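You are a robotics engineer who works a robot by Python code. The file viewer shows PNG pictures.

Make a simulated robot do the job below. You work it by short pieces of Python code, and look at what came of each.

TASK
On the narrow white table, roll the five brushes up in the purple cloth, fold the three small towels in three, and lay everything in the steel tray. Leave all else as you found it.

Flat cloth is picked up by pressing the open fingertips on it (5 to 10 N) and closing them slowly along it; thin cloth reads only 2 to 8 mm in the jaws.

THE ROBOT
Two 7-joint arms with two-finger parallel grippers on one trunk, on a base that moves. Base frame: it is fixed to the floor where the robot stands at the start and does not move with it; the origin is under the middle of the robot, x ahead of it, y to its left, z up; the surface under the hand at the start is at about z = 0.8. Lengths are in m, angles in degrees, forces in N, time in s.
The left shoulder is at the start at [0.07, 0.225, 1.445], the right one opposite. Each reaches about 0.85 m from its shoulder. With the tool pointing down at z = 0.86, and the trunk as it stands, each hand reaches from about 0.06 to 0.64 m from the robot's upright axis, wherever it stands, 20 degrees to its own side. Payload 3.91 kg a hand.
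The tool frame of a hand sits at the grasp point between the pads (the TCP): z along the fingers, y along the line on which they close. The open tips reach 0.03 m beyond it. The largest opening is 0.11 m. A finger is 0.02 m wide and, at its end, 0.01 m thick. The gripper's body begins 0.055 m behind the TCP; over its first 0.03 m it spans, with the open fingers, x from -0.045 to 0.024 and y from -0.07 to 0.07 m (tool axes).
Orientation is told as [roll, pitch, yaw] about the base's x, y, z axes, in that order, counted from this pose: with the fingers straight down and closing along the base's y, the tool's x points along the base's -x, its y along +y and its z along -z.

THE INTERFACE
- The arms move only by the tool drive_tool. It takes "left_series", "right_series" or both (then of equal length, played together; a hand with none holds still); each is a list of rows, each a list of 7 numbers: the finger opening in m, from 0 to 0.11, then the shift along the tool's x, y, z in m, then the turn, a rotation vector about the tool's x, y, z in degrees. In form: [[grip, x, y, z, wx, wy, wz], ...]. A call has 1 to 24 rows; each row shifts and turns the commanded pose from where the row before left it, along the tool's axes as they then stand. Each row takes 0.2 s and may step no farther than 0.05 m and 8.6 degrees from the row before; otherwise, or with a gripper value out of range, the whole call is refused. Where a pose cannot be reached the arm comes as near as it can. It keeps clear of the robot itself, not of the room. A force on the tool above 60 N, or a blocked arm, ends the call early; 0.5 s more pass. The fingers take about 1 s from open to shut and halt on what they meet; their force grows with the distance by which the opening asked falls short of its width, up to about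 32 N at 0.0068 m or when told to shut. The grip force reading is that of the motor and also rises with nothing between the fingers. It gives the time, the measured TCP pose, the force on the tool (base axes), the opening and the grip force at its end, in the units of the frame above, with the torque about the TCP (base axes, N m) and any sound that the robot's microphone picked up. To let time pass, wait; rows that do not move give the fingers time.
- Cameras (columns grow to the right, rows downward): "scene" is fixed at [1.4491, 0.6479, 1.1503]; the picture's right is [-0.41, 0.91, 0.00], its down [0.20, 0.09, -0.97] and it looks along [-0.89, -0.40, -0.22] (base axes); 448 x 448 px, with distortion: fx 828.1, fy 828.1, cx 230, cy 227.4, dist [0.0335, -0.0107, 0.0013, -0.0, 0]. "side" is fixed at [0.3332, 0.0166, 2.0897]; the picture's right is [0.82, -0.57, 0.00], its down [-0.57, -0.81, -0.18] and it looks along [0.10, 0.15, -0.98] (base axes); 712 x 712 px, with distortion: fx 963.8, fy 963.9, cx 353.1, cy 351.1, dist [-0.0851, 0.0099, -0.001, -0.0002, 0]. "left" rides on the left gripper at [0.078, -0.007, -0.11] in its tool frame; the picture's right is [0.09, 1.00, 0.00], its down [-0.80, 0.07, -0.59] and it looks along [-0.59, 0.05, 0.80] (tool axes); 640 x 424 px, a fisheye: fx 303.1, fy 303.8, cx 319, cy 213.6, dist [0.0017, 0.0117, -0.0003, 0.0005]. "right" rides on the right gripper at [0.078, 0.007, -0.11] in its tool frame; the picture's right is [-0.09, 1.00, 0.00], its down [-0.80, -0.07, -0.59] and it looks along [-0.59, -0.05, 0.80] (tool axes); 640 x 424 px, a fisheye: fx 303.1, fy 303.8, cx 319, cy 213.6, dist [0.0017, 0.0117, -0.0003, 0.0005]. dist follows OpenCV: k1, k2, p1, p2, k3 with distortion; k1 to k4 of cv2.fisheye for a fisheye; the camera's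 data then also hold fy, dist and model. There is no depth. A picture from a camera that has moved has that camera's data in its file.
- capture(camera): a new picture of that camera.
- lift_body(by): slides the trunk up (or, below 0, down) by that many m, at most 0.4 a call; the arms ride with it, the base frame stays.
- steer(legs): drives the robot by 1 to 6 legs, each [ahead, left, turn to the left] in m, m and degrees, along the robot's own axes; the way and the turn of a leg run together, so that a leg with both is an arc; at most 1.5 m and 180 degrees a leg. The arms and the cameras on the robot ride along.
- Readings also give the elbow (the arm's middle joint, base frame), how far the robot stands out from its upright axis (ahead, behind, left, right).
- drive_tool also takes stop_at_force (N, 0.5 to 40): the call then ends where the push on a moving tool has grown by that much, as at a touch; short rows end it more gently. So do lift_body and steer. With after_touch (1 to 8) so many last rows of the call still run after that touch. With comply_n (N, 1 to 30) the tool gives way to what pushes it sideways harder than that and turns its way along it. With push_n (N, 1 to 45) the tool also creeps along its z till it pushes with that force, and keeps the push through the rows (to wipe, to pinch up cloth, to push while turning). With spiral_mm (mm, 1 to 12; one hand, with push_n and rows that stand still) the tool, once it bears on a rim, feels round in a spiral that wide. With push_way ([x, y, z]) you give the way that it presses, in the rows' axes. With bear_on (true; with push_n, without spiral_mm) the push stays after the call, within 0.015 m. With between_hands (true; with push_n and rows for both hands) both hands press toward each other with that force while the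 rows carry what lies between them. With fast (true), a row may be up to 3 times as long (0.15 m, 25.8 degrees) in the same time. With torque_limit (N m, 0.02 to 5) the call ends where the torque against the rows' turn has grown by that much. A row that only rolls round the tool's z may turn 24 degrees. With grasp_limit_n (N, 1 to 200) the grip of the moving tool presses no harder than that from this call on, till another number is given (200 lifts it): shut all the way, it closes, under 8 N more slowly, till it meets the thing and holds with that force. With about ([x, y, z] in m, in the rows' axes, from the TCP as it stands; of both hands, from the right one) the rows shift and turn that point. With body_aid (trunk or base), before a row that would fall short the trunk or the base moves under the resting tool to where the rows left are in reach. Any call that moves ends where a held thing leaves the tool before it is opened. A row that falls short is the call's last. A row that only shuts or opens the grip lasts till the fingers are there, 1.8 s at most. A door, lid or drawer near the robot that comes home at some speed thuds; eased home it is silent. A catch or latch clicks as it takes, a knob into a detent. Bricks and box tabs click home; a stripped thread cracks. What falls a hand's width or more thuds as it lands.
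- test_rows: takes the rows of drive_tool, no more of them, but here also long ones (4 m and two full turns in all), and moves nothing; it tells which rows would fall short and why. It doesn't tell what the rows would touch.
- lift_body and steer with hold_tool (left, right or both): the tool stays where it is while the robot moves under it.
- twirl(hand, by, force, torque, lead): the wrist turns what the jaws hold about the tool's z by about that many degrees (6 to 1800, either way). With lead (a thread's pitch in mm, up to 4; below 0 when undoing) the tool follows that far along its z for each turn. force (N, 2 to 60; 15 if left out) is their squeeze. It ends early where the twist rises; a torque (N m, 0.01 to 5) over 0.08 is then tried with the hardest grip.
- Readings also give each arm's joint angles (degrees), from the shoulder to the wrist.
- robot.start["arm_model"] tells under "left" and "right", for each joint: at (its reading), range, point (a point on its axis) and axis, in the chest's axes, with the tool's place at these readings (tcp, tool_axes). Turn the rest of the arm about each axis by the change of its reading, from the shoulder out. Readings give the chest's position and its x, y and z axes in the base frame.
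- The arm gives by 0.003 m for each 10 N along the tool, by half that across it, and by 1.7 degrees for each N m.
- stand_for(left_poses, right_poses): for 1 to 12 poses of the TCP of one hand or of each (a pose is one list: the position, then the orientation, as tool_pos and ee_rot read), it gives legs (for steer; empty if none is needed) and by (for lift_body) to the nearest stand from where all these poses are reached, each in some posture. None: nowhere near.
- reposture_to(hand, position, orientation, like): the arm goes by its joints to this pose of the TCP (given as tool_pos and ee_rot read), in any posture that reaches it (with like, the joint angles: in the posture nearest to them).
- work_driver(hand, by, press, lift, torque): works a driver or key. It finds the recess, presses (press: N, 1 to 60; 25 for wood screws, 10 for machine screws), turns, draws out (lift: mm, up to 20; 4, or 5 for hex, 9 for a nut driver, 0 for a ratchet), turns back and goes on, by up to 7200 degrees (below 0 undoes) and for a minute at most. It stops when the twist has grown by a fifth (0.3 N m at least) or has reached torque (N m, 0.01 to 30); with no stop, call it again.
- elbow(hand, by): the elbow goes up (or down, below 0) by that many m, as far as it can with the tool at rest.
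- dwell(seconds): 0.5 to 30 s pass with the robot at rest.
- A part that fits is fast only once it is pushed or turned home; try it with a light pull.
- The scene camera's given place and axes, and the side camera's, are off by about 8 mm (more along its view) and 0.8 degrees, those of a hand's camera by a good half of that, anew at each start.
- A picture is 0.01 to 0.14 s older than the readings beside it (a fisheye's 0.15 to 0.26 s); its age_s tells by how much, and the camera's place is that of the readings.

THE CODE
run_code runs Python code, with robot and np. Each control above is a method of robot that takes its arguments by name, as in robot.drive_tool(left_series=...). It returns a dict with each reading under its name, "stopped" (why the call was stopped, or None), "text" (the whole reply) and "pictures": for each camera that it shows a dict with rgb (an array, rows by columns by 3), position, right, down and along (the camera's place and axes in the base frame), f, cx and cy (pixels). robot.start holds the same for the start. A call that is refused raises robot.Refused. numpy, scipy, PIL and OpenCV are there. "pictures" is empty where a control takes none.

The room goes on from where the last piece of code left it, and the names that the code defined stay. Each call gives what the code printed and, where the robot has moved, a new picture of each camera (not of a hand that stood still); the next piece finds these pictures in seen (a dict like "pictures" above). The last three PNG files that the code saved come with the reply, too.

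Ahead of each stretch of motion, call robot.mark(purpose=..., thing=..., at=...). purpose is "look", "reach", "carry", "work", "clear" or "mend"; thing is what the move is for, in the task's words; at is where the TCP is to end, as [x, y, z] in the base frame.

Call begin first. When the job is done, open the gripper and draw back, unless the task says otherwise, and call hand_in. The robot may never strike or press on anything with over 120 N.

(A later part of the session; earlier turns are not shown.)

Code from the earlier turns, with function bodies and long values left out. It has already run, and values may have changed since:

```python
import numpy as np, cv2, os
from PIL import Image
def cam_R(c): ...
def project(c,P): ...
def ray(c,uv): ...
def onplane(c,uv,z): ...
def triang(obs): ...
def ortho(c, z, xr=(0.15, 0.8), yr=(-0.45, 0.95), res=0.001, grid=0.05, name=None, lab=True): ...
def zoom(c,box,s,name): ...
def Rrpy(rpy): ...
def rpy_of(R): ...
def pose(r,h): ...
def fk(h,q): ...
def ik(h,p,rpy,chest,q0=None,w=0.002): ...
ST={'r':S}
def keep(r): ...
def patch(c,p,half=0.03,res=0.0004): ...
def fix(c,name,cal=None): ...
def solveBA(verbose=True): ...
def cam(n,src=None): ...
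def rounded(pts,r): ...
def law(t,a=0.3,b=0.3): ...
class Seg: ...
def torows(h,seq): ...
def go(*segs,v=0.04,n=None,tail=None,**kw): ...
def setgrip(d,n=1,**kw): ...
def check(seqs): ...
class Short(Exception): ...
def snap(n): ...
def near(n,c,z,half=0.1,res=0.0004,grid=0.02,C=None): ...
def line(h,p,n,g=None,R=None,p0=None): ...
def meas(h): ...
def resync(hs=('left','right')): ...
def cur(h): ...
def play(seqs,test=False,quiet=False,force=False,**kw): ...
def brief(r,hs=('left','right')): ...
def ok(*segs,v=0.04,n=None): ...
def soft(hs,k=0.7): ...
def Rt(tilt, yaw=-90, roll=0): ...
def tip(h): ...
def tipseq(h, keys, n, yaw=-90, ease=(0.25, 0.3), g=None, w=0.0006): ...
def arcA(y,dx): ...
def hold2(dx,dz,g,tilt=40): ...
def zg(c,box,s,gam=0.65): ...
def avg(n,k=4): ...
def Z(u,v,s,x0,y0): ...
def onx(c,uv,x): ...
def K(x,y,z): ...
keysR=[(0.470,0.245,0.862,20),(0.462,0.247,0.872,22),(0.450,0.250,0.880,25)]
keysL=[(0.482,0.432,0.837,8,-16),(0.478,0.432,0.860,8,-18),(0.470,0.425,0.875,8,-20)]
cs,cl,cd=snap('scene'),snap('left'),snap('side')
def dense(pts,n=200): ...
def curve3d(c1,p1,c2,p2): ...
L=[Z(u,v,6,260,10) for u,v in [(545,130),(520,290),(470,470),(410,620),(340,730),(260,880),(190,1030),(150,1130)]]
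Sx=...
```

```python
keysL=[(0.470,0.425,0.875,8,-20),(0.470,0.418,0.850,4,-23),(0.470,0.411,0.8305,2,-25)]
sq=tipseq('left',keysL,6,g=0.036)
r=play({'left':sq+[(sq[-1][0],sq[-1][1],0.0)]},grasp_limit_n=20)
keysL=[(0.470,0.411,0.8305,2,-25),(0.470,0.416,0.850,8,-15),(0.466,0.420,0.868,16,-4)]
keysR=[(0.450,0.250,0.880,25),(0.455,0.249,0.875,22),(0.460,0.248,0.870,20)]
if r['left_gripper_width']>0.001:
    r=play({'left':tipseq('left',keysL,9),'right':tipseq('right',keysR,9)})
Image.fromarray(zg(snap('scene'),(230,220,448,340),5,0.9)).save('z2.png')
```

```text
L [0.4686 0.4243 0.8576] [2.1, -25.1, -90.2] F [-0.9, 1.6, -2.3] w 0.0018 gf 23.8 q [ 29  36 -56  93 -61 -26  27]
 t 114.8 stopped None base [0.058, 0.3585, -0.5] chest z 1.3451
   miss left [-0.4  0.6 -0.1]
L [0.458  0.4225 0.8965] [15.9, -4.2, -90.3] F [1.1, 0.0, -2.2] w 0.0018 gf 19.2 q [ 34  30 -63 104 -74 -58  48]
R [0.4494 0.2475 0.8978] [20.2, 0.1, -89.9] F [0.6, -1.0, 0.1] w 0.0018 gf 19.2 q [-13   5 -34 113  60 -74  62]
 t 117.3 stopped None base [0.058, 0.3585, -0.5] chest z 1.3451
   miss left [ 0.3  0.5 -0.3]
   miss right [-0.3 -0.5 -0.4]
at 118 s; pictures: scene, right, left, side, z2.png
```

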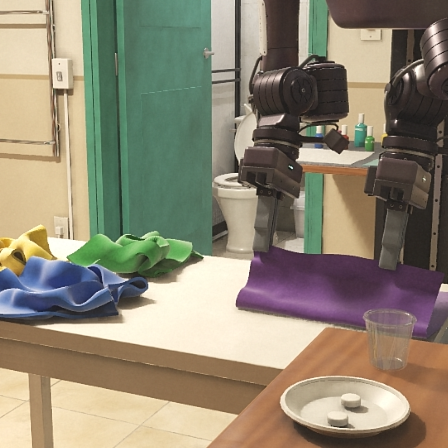

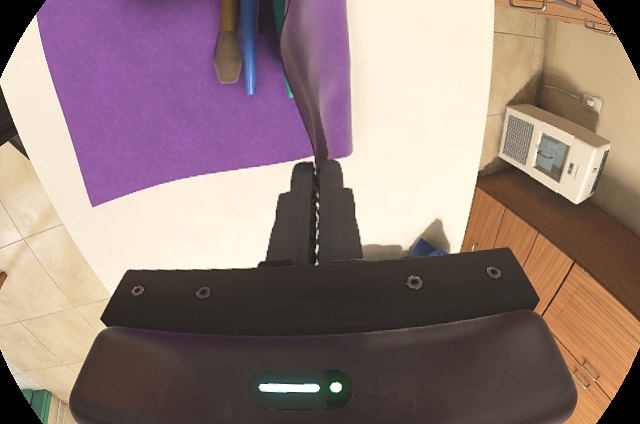

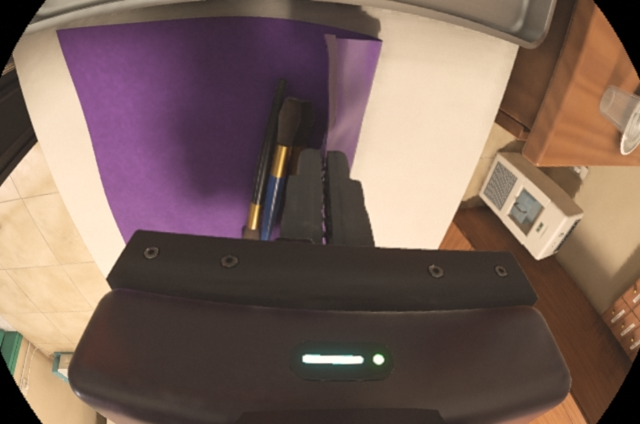

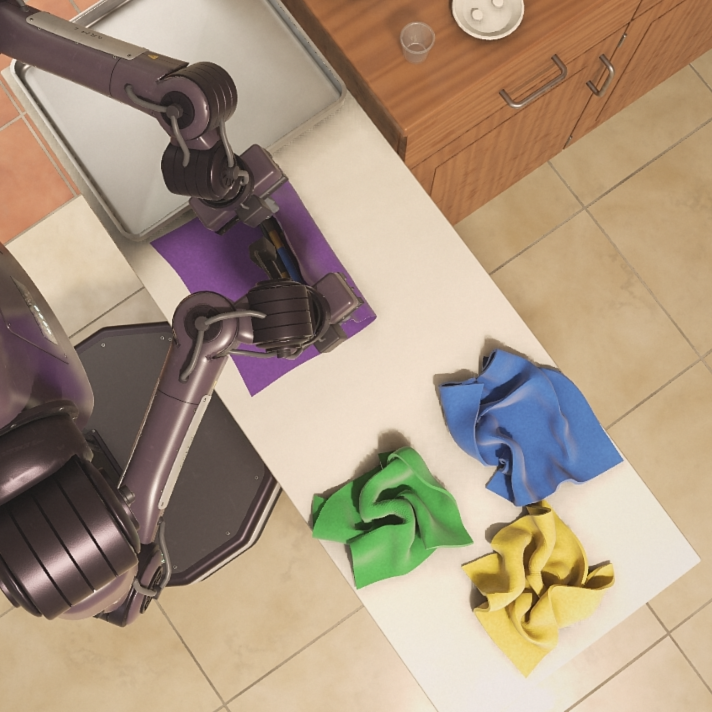

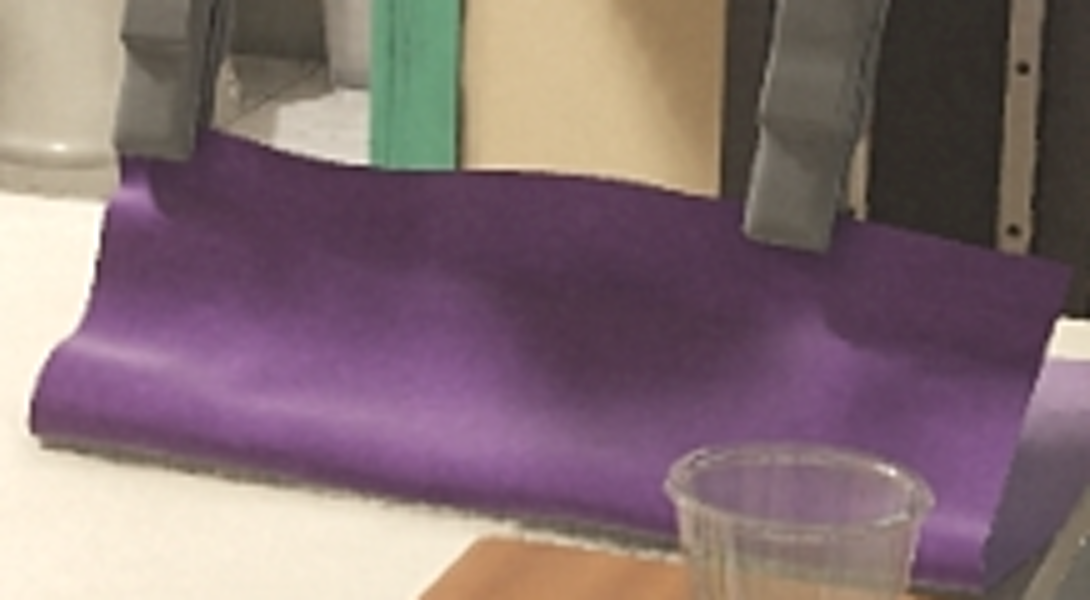

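```python
robot.mark(purpose='work',thing='roll the edge of the purple cloth over the brushes',at=[0.417,0.248,0.845])
keysL=[(0.466,0.420,0.868,16,-4),(0.452,0.421,0.856,28,0),(0.442,0.421,0.838,40,0),(0.438,0.421,0.824,46,0)]
keysR=[(0.460,0.248,0.870,20),(0.448,0.248,0.856,30),(0.439,0.248,0.838,40),(0.435,0.248,0.823,46)]
sL,sR=tipseq('left',keysL,10),tipseq('right',keysR,10)
print(check({'left':sL,'right':sR}))
r=play({'left':sL,'right':sR})
Image.fromarray(zg(snap('scene'),(230,220,448,340),5,0.9)).save('z2.png')
```

```text
every row is in reach
L [0.4164 0.4215 0.8449] [46.1, -0.1, -89.9] F [-2.3, 0.6, -2.4] w 0.0016 gf 19.4 q [  66   18 -138  106   -3  -80   48]
R [0.413  0.2472 0.8433] [45.7, 0.3, -90.2] F [-0.8, 0.6, -1.3] w 0.0018 gf 19.4 q [-37   3 -25 110  27 -25  84]
 t 120.6 stopped None base [0.058, 0.3585, -0.5] chest z 1.3451
   miss left [-0.   0.5  0.1]
   miss right [-0.4 -0.8 -0.5]
at 121 s; pictures: scene, right, left, side, z2.png
```

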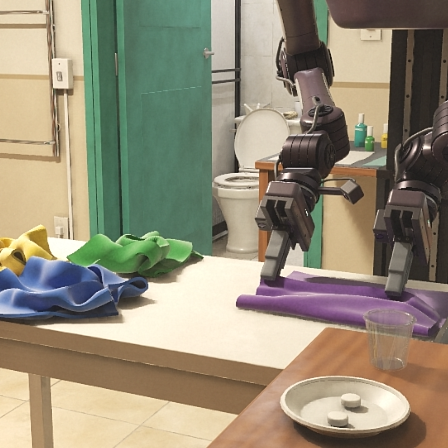

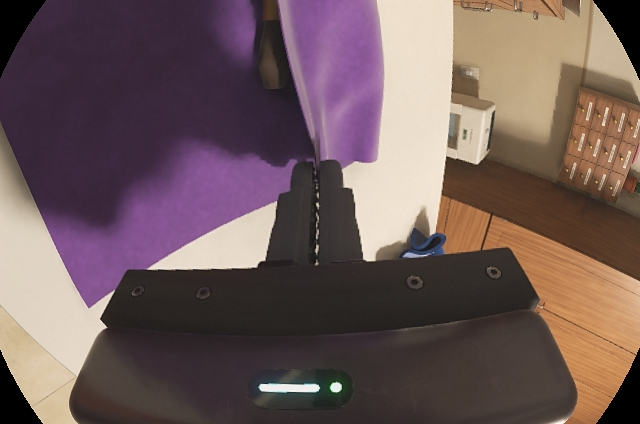

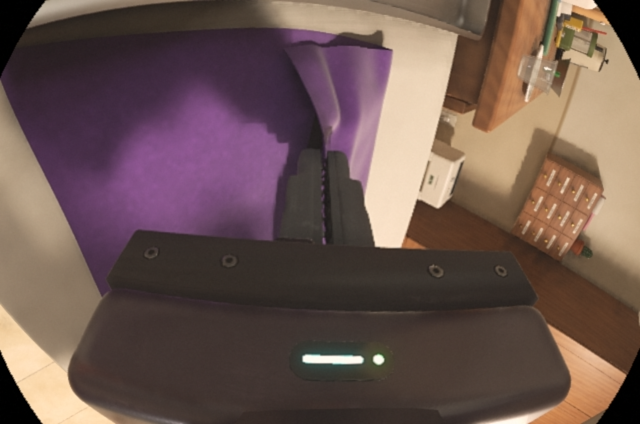

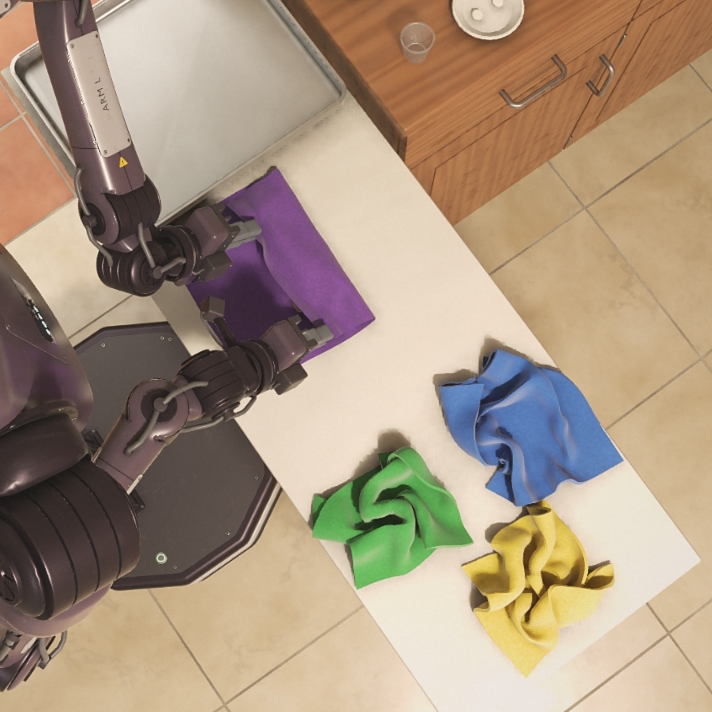

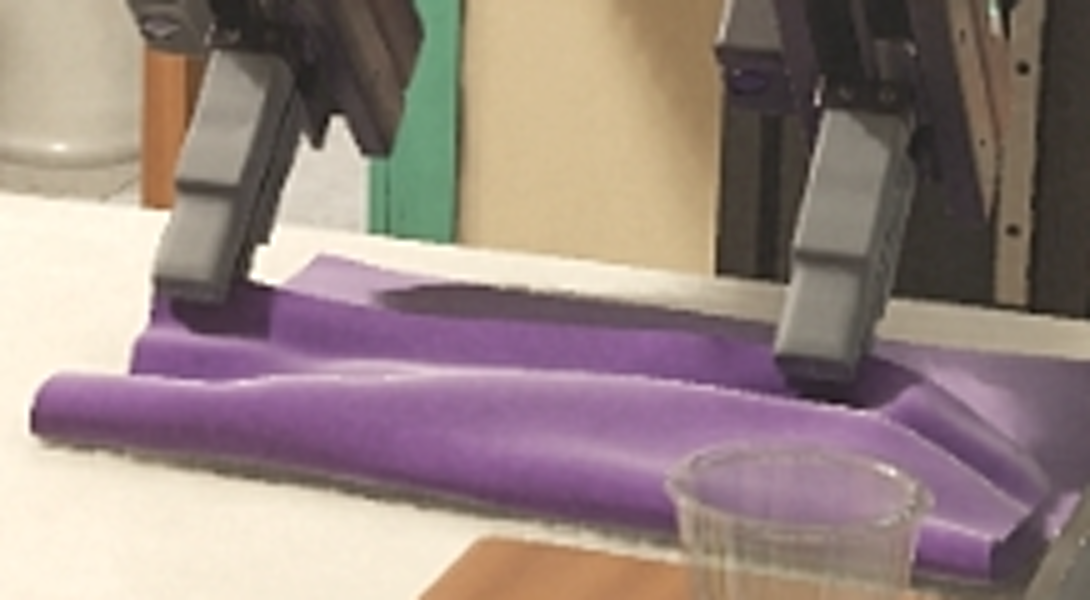

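```python
print(ST['r']['left_elbow'],ST['r']['right_elbow'])
keysL=[(0.438,0.421,0.824,46,0),(0.431,0.421,0.820,46,0)]
keysR=[(0.435,0.248,0.823,46),(0.427,0.248,0.819,46)]
sL,sR=tipseq('left',keysL,3),tipseq('right',keysR,3)
sL.append((sL[-1][0],sL[-1][1],0.018)); sR.append((sR[-1][0],sR[-1][1],0.018))
r=play({'left':sL,'right':sR})
Image.fromarray(zg(snap('scene'),(230,220,448,340),5,0.9)).save('z2.png')
Image.fromarray(near('side',(0.45,0.36),0.812,half=0.16,res=0.00032,grid=0.02)).save('z3.png')
```

```text
[0.389, 0.669, 1.214] [-0.038, 0.132, 1.096]
L [0.4097 0.4219 0.8402] [46.1, -0.1, -89.9] F [-1.6, 1.7, -2.5] w 0.0177 gf 0.1 q [  66   18 -139  106   -2  -80   48]
R [0.4051 0.2483 0.839 ] [46.0, 0.2, -90.2] F [-0.4, 0.5, -0.7] w 0.0178 gf 0.1 q [-38   3 -25 109  27 -23  84]
 t 122.5 stopped None base [0.058, 0.3585, -0.5] chest z 1.3451
   miss left [ 0.3  0.9 -0.6]
   miss right [-0.3  0.3 -0.8]
at 123 s; pictures: scene, right, left, side, z2.png, z3.png
```

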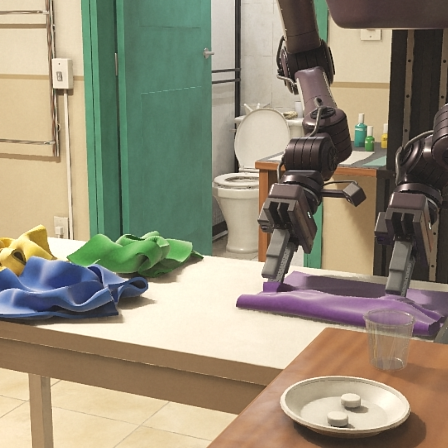

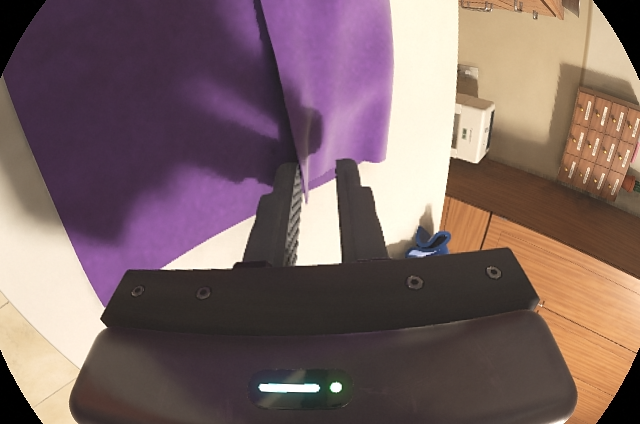

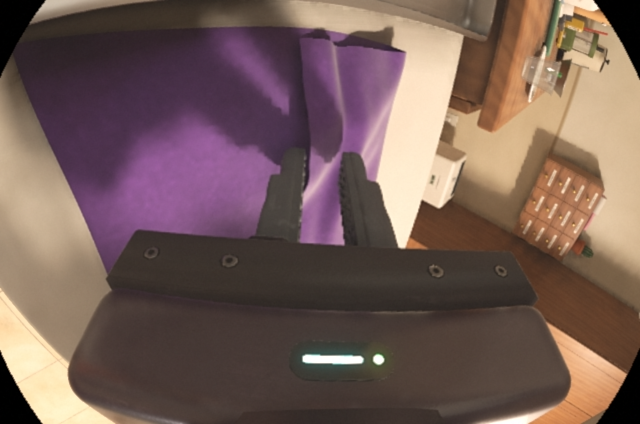

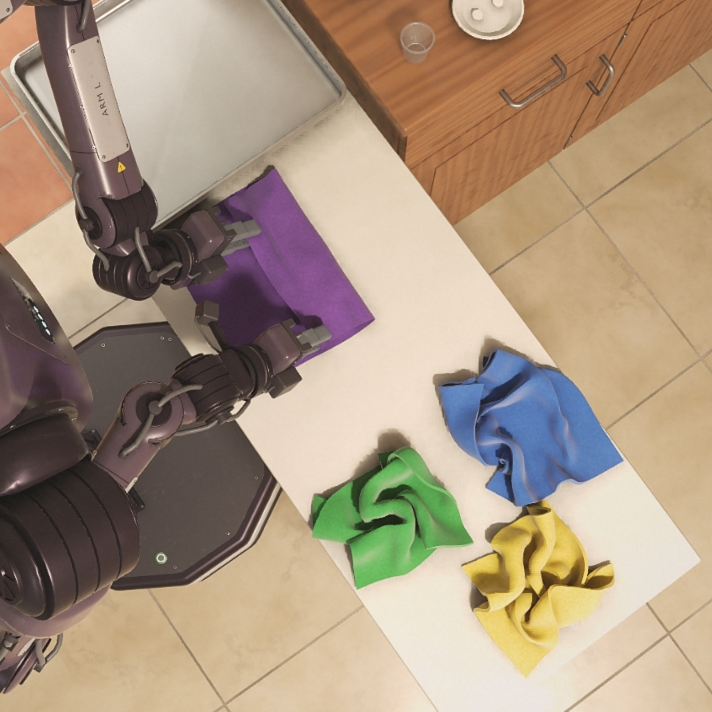

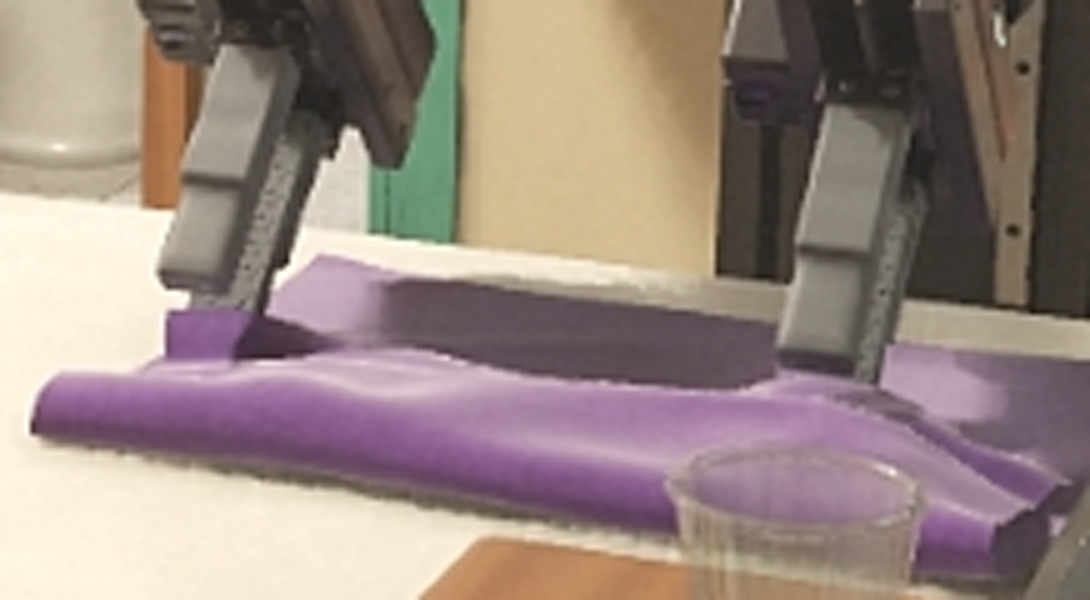

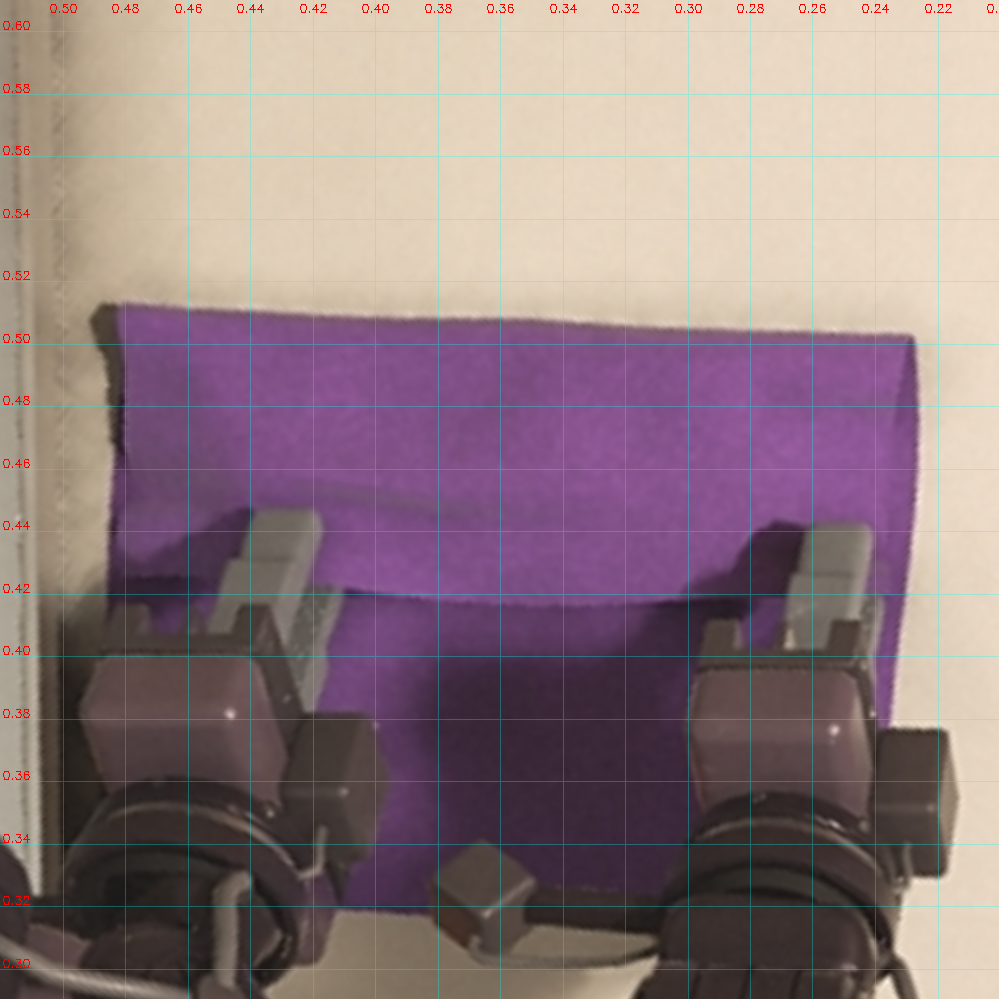

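```python
def posek(x,y,z,tilt=0,roll=0,yaw=-90,g=0.03):
    R=Rt(tilt,yaw,roll); return (np.array([x,y,z])-0.03*R[:,2],R,g)
Lq=[posek(0.42,0.421,0.84,40),posek(0.45,0.425,0.85,15,-6),posek(0.465,0.425,0.835,0,-12),posek(0.465,0.425,0.806,0,-12),posek(0.498,0.425,0.806,0,-12),posek(0.498,0.425,0.85,0,-12),posek(0.33,0.475,0.84,0,0,-135),posek(0.33,0.475,0.80,0,0,-135),posek(0.40,0.475,0.91,0,0,-135),posek(0.47,0.475,0.92,0,0,-135),posek(0.56,0.475,0.82,0,0,-135)]
Rq=[posek(0.42,0.26,0.84,40),posek(0.45,0.29,0.85,15,6),posek(0.465,0.30,0.835,0,12),posek(0.465,0.30,0.806,0,12),posek(0.498,0.30,0.806,0,12),posek(0.498,0.30,0.85,0,12),posek(0.33,0.25,0.84,0,0,-45),posek(0.33,0.25,0.80,0,0,-45),posek(0.40,0.25,0.91,0,0,-45),posek(0.47,0.25,0.92,0,0,-45),posek(0.56,0.25,0.82,0,0,-45)]
print(check({'left':Lq[:6],'right':Rq[:6]}))
print(check({'left':Lq,'right':Rq}))
```

```text
right hand would fall short: row 3, 4, 5, 6 (row 3: the arm would meet the robot's body; short by 0.005 m and 3.0 degrees; another posture of the arm reaches the last pose; with body_aid the robot looks for a place from which the rows are in reach)
right hand would fall short: row 3, 4, 5, 6 (row 3: the arm would meet the robot's body; short by 0.005 m and 3.0 degrees; another posture of the arm reaches the last pose; with body_aid the robot looks for a place from which the rows are in reach)
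at 123 s; pictures: scene, side
```

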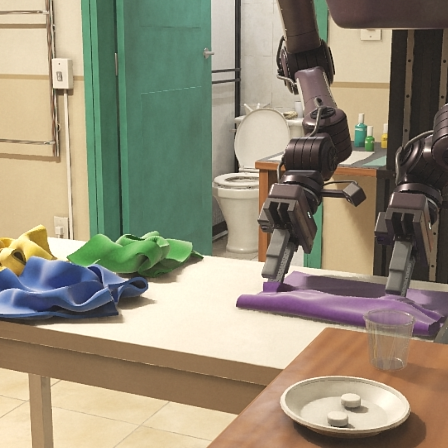

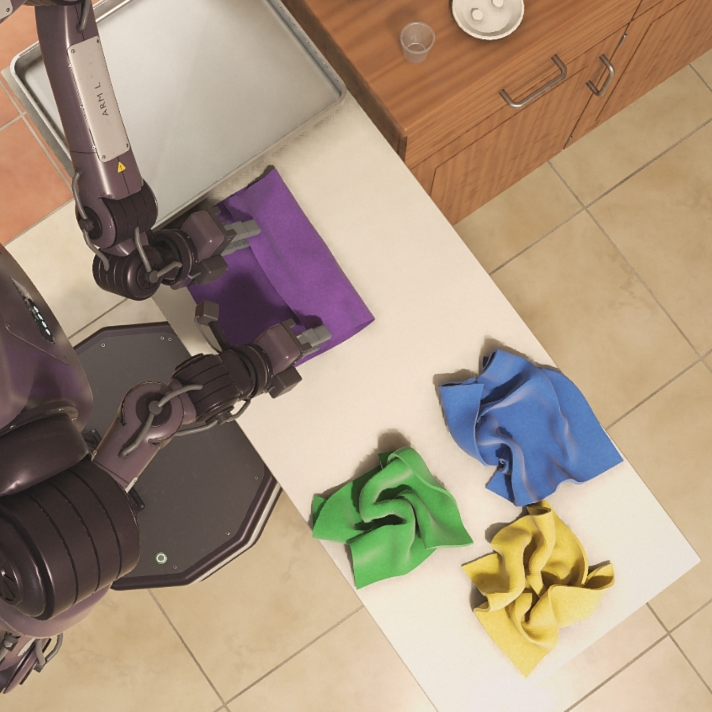

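```python
for yr,yl,rr,rl in [(0.30,0.425,12,-20),(0.30,0.425,18,-18),(0.297,0.428,15,-18),(0.297,0.428,20,-20),(0.297,0.428,8,-25)]:
    Lq=[posek(0.42,0.421,0.84,40),posek(0.45,yl,0.85,15,rl*.7),posek(0.465,yl,0.835,0,rl),posek(0.465,yl,0.806,0,rl),posek(0.498,yl,0.806,0,rl),posek(0.498,yl,0.85,0,rl)]
    Rq=[posek(0.42,0.26,0.84,40),posek(0.45,0.28,0.85,15,rr*.7),posek(0.465,yr,0.835,0,rr),posek(0.465,yr,0.806,0,rr),posek(0.498,yr,0.806,0,rr),posek(0.498,yr,0.85,0,rr)]
    print(yr,yl,rr,rl,check({'left':Lq,'right':Rq})[:150])
    print('   alone',check({'right':Rq[:3]})[:100])
```

```text
0.3 0.425 12 -20 right hand would fall short: row 3, 4, 5, 6 (row 3: the arm would meet the robot's body; short by 0.007 m and 3.0 degrees; another posture of the arm 
   alone right hand would fall short: row 3 (row 3: the arm would meet the robot's body; short by 0.007 m and
0.3 0.425 18 -18 right hand would fall short: row 3, 6 (row 3: joint 5, 7 at its end (1 is at the shoulder); short by 0.007 m and 4.0 degrees; another posture of the a
   alone right hand would fall short: row 3 (row 3: joint 5, 7 at its end (1 is at the shoulder); short by 0.
0.297 0.428 15 -18 right hand would fall short: row 3, 6 (row 3: the arm would meet the robot's body; short by 0.008 m and 4.0 degrees; another posture of the arm reache
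   alone right hand would fall short: row 3 (row 3: the arm would meet the robot's body; short by 0.008 m and
0.297 0.428 20 -20 right hand would fall short: row 3, 6 (row 3: the arm would meet the robot's body; short by 0.01 m and 5.0 degrees; another posture of the arm reaches
   alone right hand would fall short: row 3 (row 3: the arm would meet the robot's body; short by 0.01 m and 
0.297 0.428 8 -25 every row is in reach
   alone every row is in reach
at 123 s; pictures: scene, side
```

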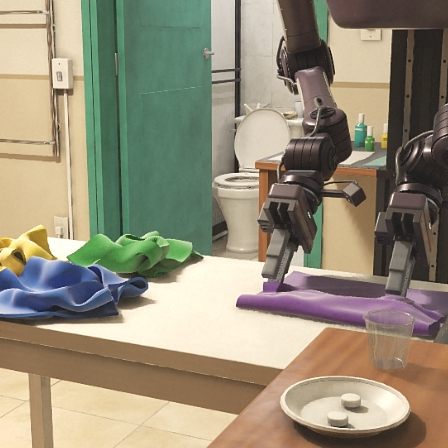

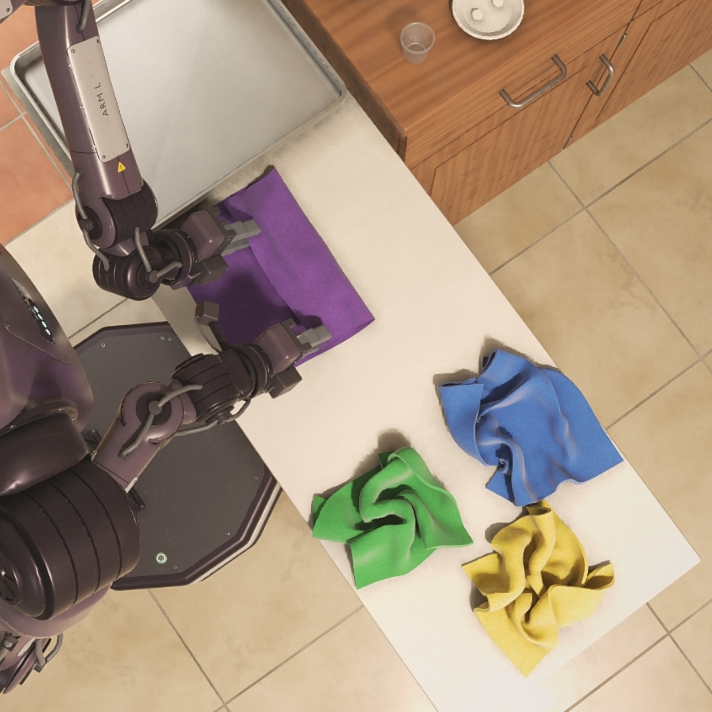

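```python
soft(['left','right'])
robot.mark(purpose='reach',thing='bundle of brushes under the flap',at=[0.465,0.296,0.835])
tl,tr=tip('left'),tip('right')
keysL=[tuple(tl)+(46,0),(0.419,0.423,0.838,42,-1),(0.440,0.428,0.855,20,-10),(0.465,0.428,0.846,2,-17),(0.465,0.428,0.825,0,-18),(0.465,0.428,0.8065,0,-18)]
keysR=[tuple(tr)+(46,0),(0.415,0.252,0.837,42,0),(0.440,0.280,0.855,20,2),(0.465,0.297,0.846,2,4),(0.465,0.297,0.825,0,4),(0.465,0.297,0.8048,0,4)]
n=17
sL,sR=tipseq('left',keysL,n,ease=(0.15,0.4)),tipseq('right',keysR,n,ease=(0.15,0.4))
def withgrip(s,i,g): return [(p,R,(g if k>=i else gg)) for k,(p,R,gg) in enumerate(s)]
print([ (round(float((p+0.03*R[:,2])[2]),3),round(float(np.degrees(np.arcsin(R[0,2]))))) for p,R,g in sR])
sL,sR=withgrip(sL,4,0.11),withgrip(sR,4,0.11)
r=play({'left':sL,'right':sR})
Image.fromarray(near('side',(0.45,0.36),0.812,half=0.16,res=0.00032,grid=0.02)).save('z3.png')
```

```text
[(0.821, 46), (0.829, 45), (0.836, 42), (0.842, 39), (0.848, 34), (0.852, 28), (0.855, 22), (0.854, 16), (0.852, 9), (0.848, 4), (0.843, 1), (0.832, 0), (0.823, 0), (0.815, 0), (0.809, 0), (0.806, 0), (0.805, 0)]
L [0.4651 0.4377 0.8349] [0.0, -17.8, -90.2] F [1.0, 2.4, -3.1] w 0.1096 gf 0.1 q [ 48  37 -84  91 -55 -19  39]
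R [0.465  0.295  0.8345] [0.0, 4.1, -90.1] F [1.0, -1.8, 2.1] w 0.1095 gf 0.1 q [  0  -7 -28  87  62 -87  56]
 t 126.1 stopped None base [0.058, 0.3585, -0.5] chest z 1.3446
   miss left [ 0.1  0.4 -0.1]
   miss right [ 0.   0.1 -0.2]
at 126 s; pictures: scene, right, left, side, z3.png
```

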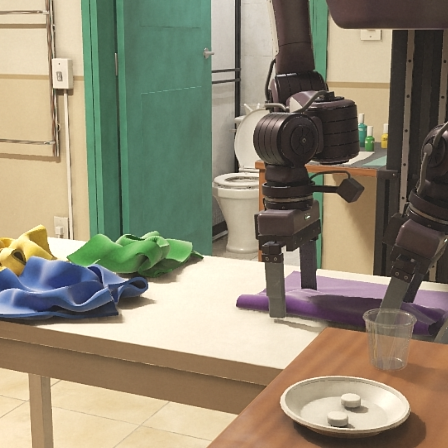

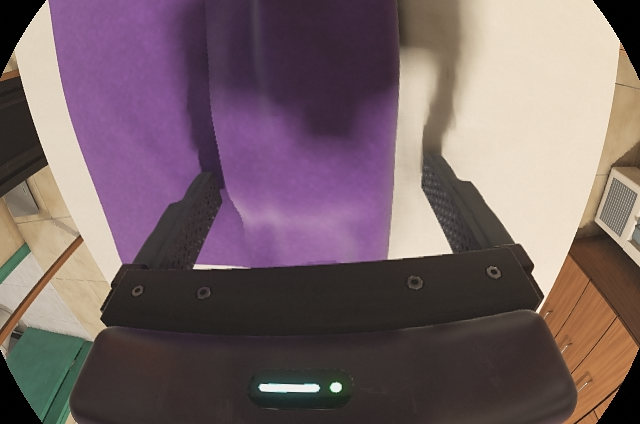

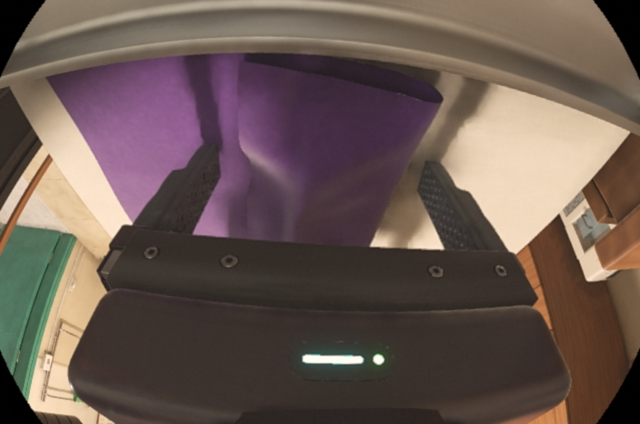

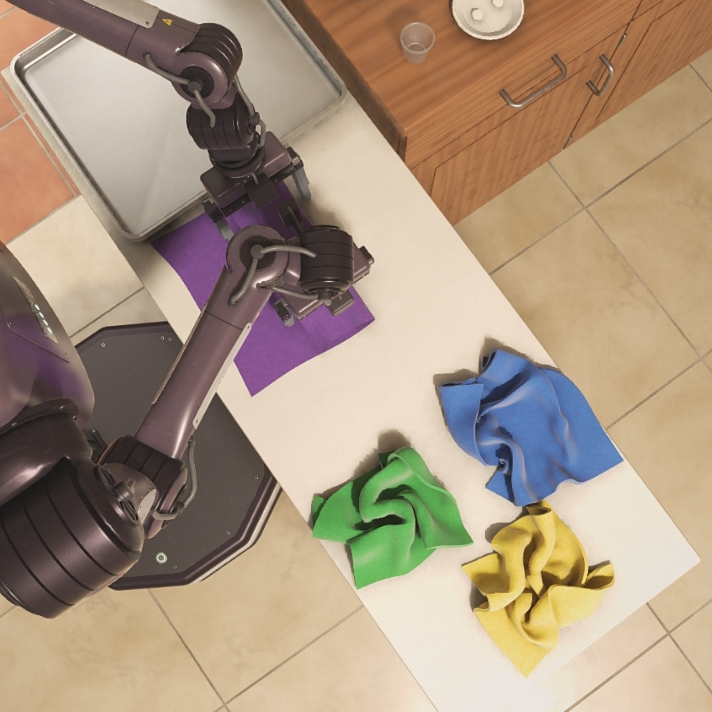

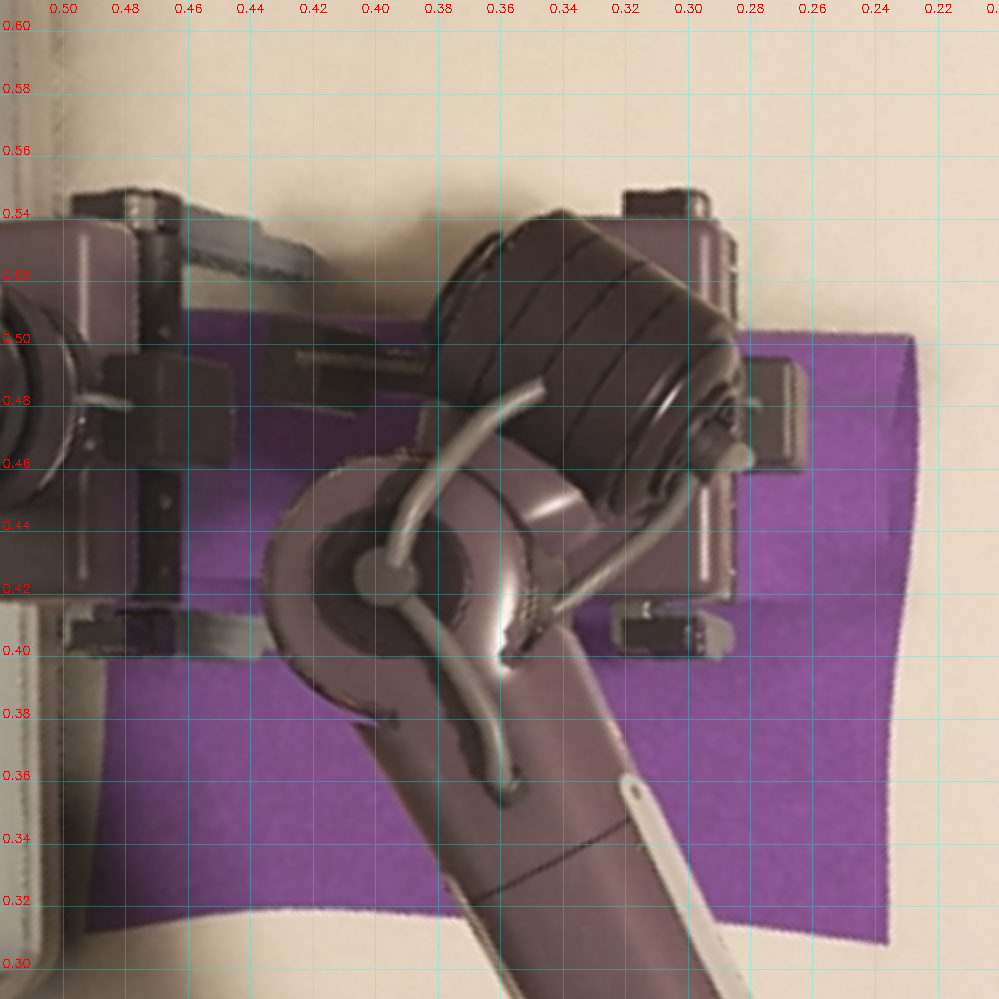

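```python
robot.mark(purpose='work',thing='snug the brushes together under the flap',at=[0.499,0.295,0.835])
ws=np.linspace(0.11,0.040,13)[1:]
sL=[posek(0.520-w/2,0.428,0.8065,0,-18,g=w) for w in ws]; sR=[posek(0.520-w/2,0.297,0.8048,0,4,g=w) for w in ws]
r=play({'left':sL,'right':sR},grasp_limit_n=14)
Image.fromarray(zg(snap('scene'),(215,230,448,350),5,0.9)).save('z2.png')
Image.fromarray(near('side',(0.45,0.36),0.812,half=0.16,res=0.00032,grid=0.02)).save('z3.png')
```

```text
L [0.5003 0.4381 0.8353] [-0.1, -18.1, -90.2] F [-0.7, -0.3, -2.7] w 0.0514 gf 4.5 q [ 50  34 -83  83 -56 -16  37]
R [0.4997 0.2948 0.8344] [0.0, 3.8, -89.9] F [0.0, -1.6, 0.9] w 0.0498 gf 1.9 q [  4  -8 -24  83  47 -87  68]
 t 129.5 stopped None base [0.058, 0.3585, -0.5] chest z 1.3451
   miss left [0.3 0.8 0.3]
   miss right [-0.3 -0.1 -0.3]
at 131 s; pictures: scene, right, left, side, z2.png, z3.png
```

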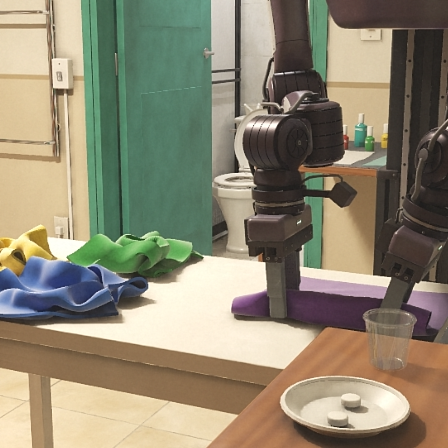

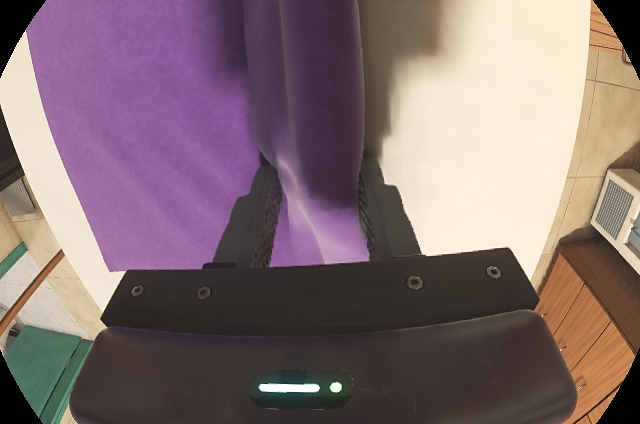

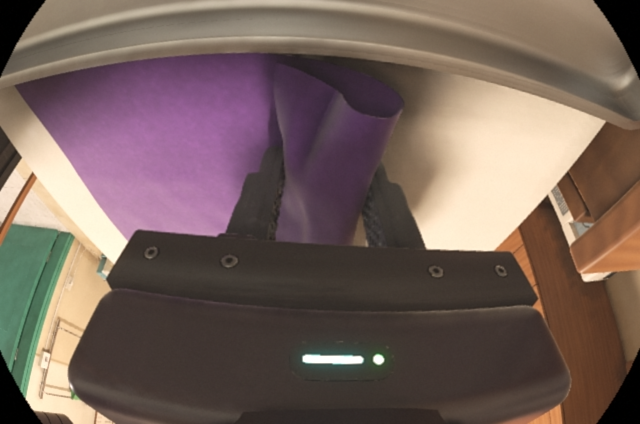

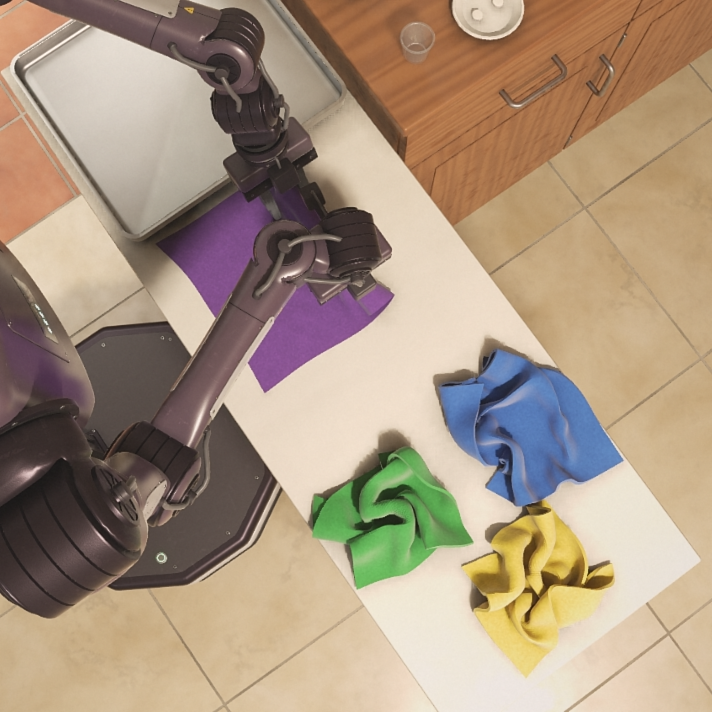

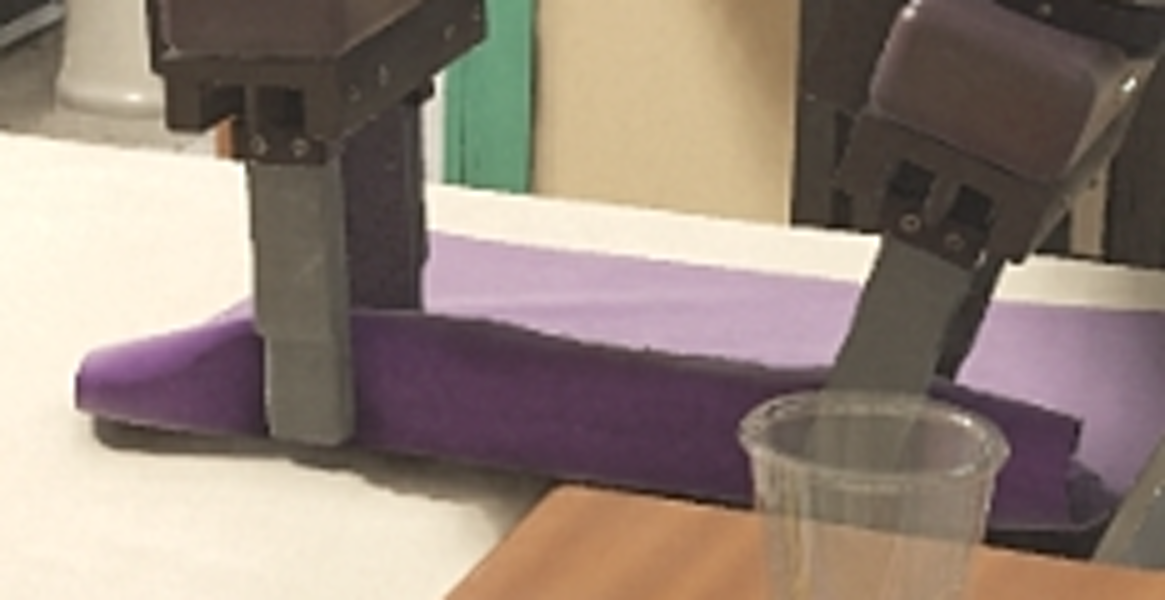

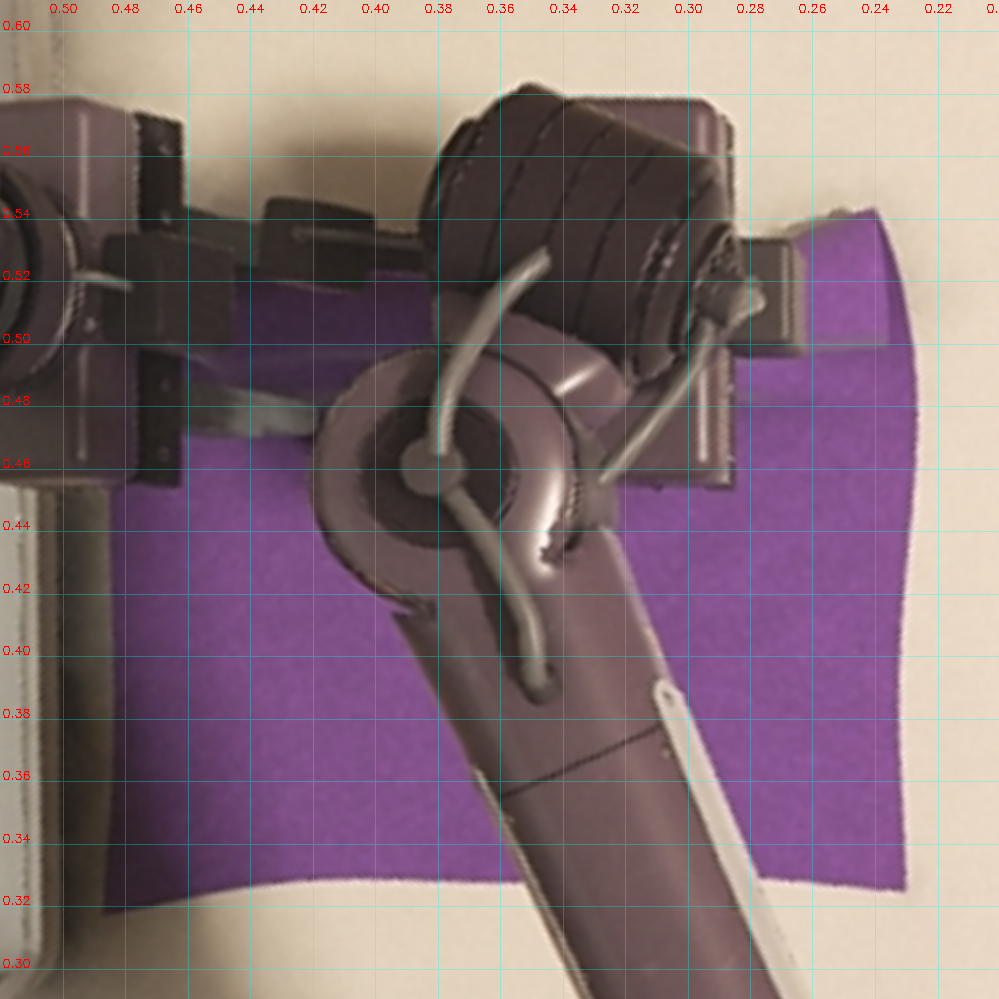

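```python
c=robot.capture(camera='right'); print([k for k in c.keys()])
if 'left_gripper_width' in c: brief(c)
Image.fromarray(np.hstack([zg(snap('right'),(220,60,410,270),4,0.6),zg(snap('left'),(240,40,430,250),4,0.6)])).save('z1.png')
```

```text
['stopped', 'text', 'taken', 'pictures']
at 131 s; pictures: z1.png
```

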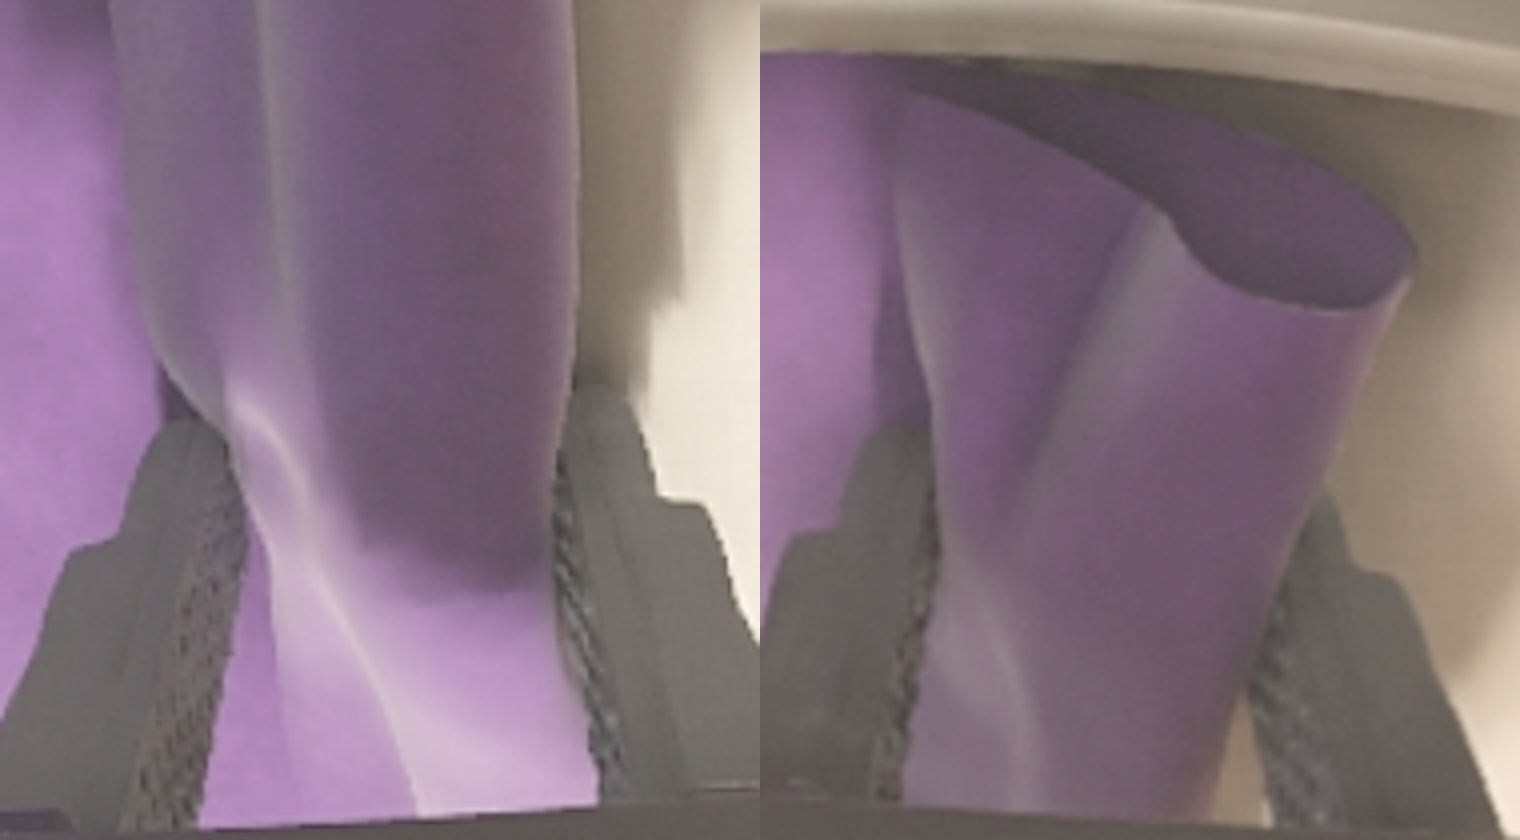

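```python
robot.mark(purpose='clear',thing='bundle in the purple cloth',at=[0.499,0.295,0.875])
r=setgrip({'left':0.054,'right':0.054})
cd=snap('side'); print(onplane(cd,[[265.5,390.5],[158,244.5]],0.802))
cR=np.array([0.325,0.2305]); cL=np.array([0.318,0.487]); dR=np.array([1,1])/2**.5; dL=np.array([1,-1])/2**.5
pR=cR+0.027*dR; pL=cL+0.027*dL; print(pR,pL)
robot.mark(purpose='reach',thing='near corners of the purple cloth',at=[pR[0],pR[1],0.831])
pl,_=cur('left'); pr,_=cur('right')
sl=Seg('left',[pl+[0,0.012,0.042],[pL[0],pL[1],0.872],[pL[0],pL[1],0.842]],rpy=[0,0,-135],rot=(0.15,0.85),grip=0.03,gat=0.3,r=0.03)
sr=Seg('right',[pr+[0,-0.003,0.042],[pR[0],pR[1],0.872],[pR[0],pR[1],0.842]],rpy=[0,0,-45],rot=(0.15,0.85),grip=0.03,gat=0.3,r=0.03)
r=go(sl,sr)
Image.fromarray(np.hstack([near('left',(0.34,0.46),0.802,half=0.08),near('right',(0.345,0.25),0.802,half=0.08)])).save('z1.png')
```

```text
L [0.5001 0.4379 0.8349] [-0.1, -18.1, -90.3] F [-1.1, 1.9, -3.2] w 0.0539 gf 0.0 q [ 50  34 -83  83 -56 -16  37]
R [0.5001 0.2949 0.8344] [-0.1, 4.1, -89.8] F [0.2, -0.1, 1.1] w 0.0545 gf 0.0 q [  4  -8 -24  83  47 -87  67]
 t 131.7 stopped None base [0.058, 0.3585, -0.5] chest z 1.3451
   left_mean force [-1.06, 1.96, -3.33]
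   right_mean force [0.1, -0.14, 1.4]
[[0.32776066 0.23336088 0.802     ]
 [0.31964403 0.48707021 0.802     ]]
[0.34409188 0.24959188] [0.33709188 0.46790812]
L [0.3372 0.4683 0.8419] [-0.1, 0.3, -135.0] F [-0.4, 0.2, -3.2] w 0.0299 gf 0.0 q [ 52  36 -99 110 -68 -40  23]
R [0.3435 0.2491 0.8419] [0.1, 0.3, -45.0] F [1.0, -1.1, 2.4] w 0.0305 gf 0.0 q [-21  13 -34 113  38 -88  43]
 t 134.7 stopped None base [0.058, 0.3585, -0.5] chest z 1.3448
   miss left [ 0.1  0.4 -0.1]
   miss right [-0.6 -0.5 -0.1]
at 135 s; pictures: scene, right, left, side, z1.png
```

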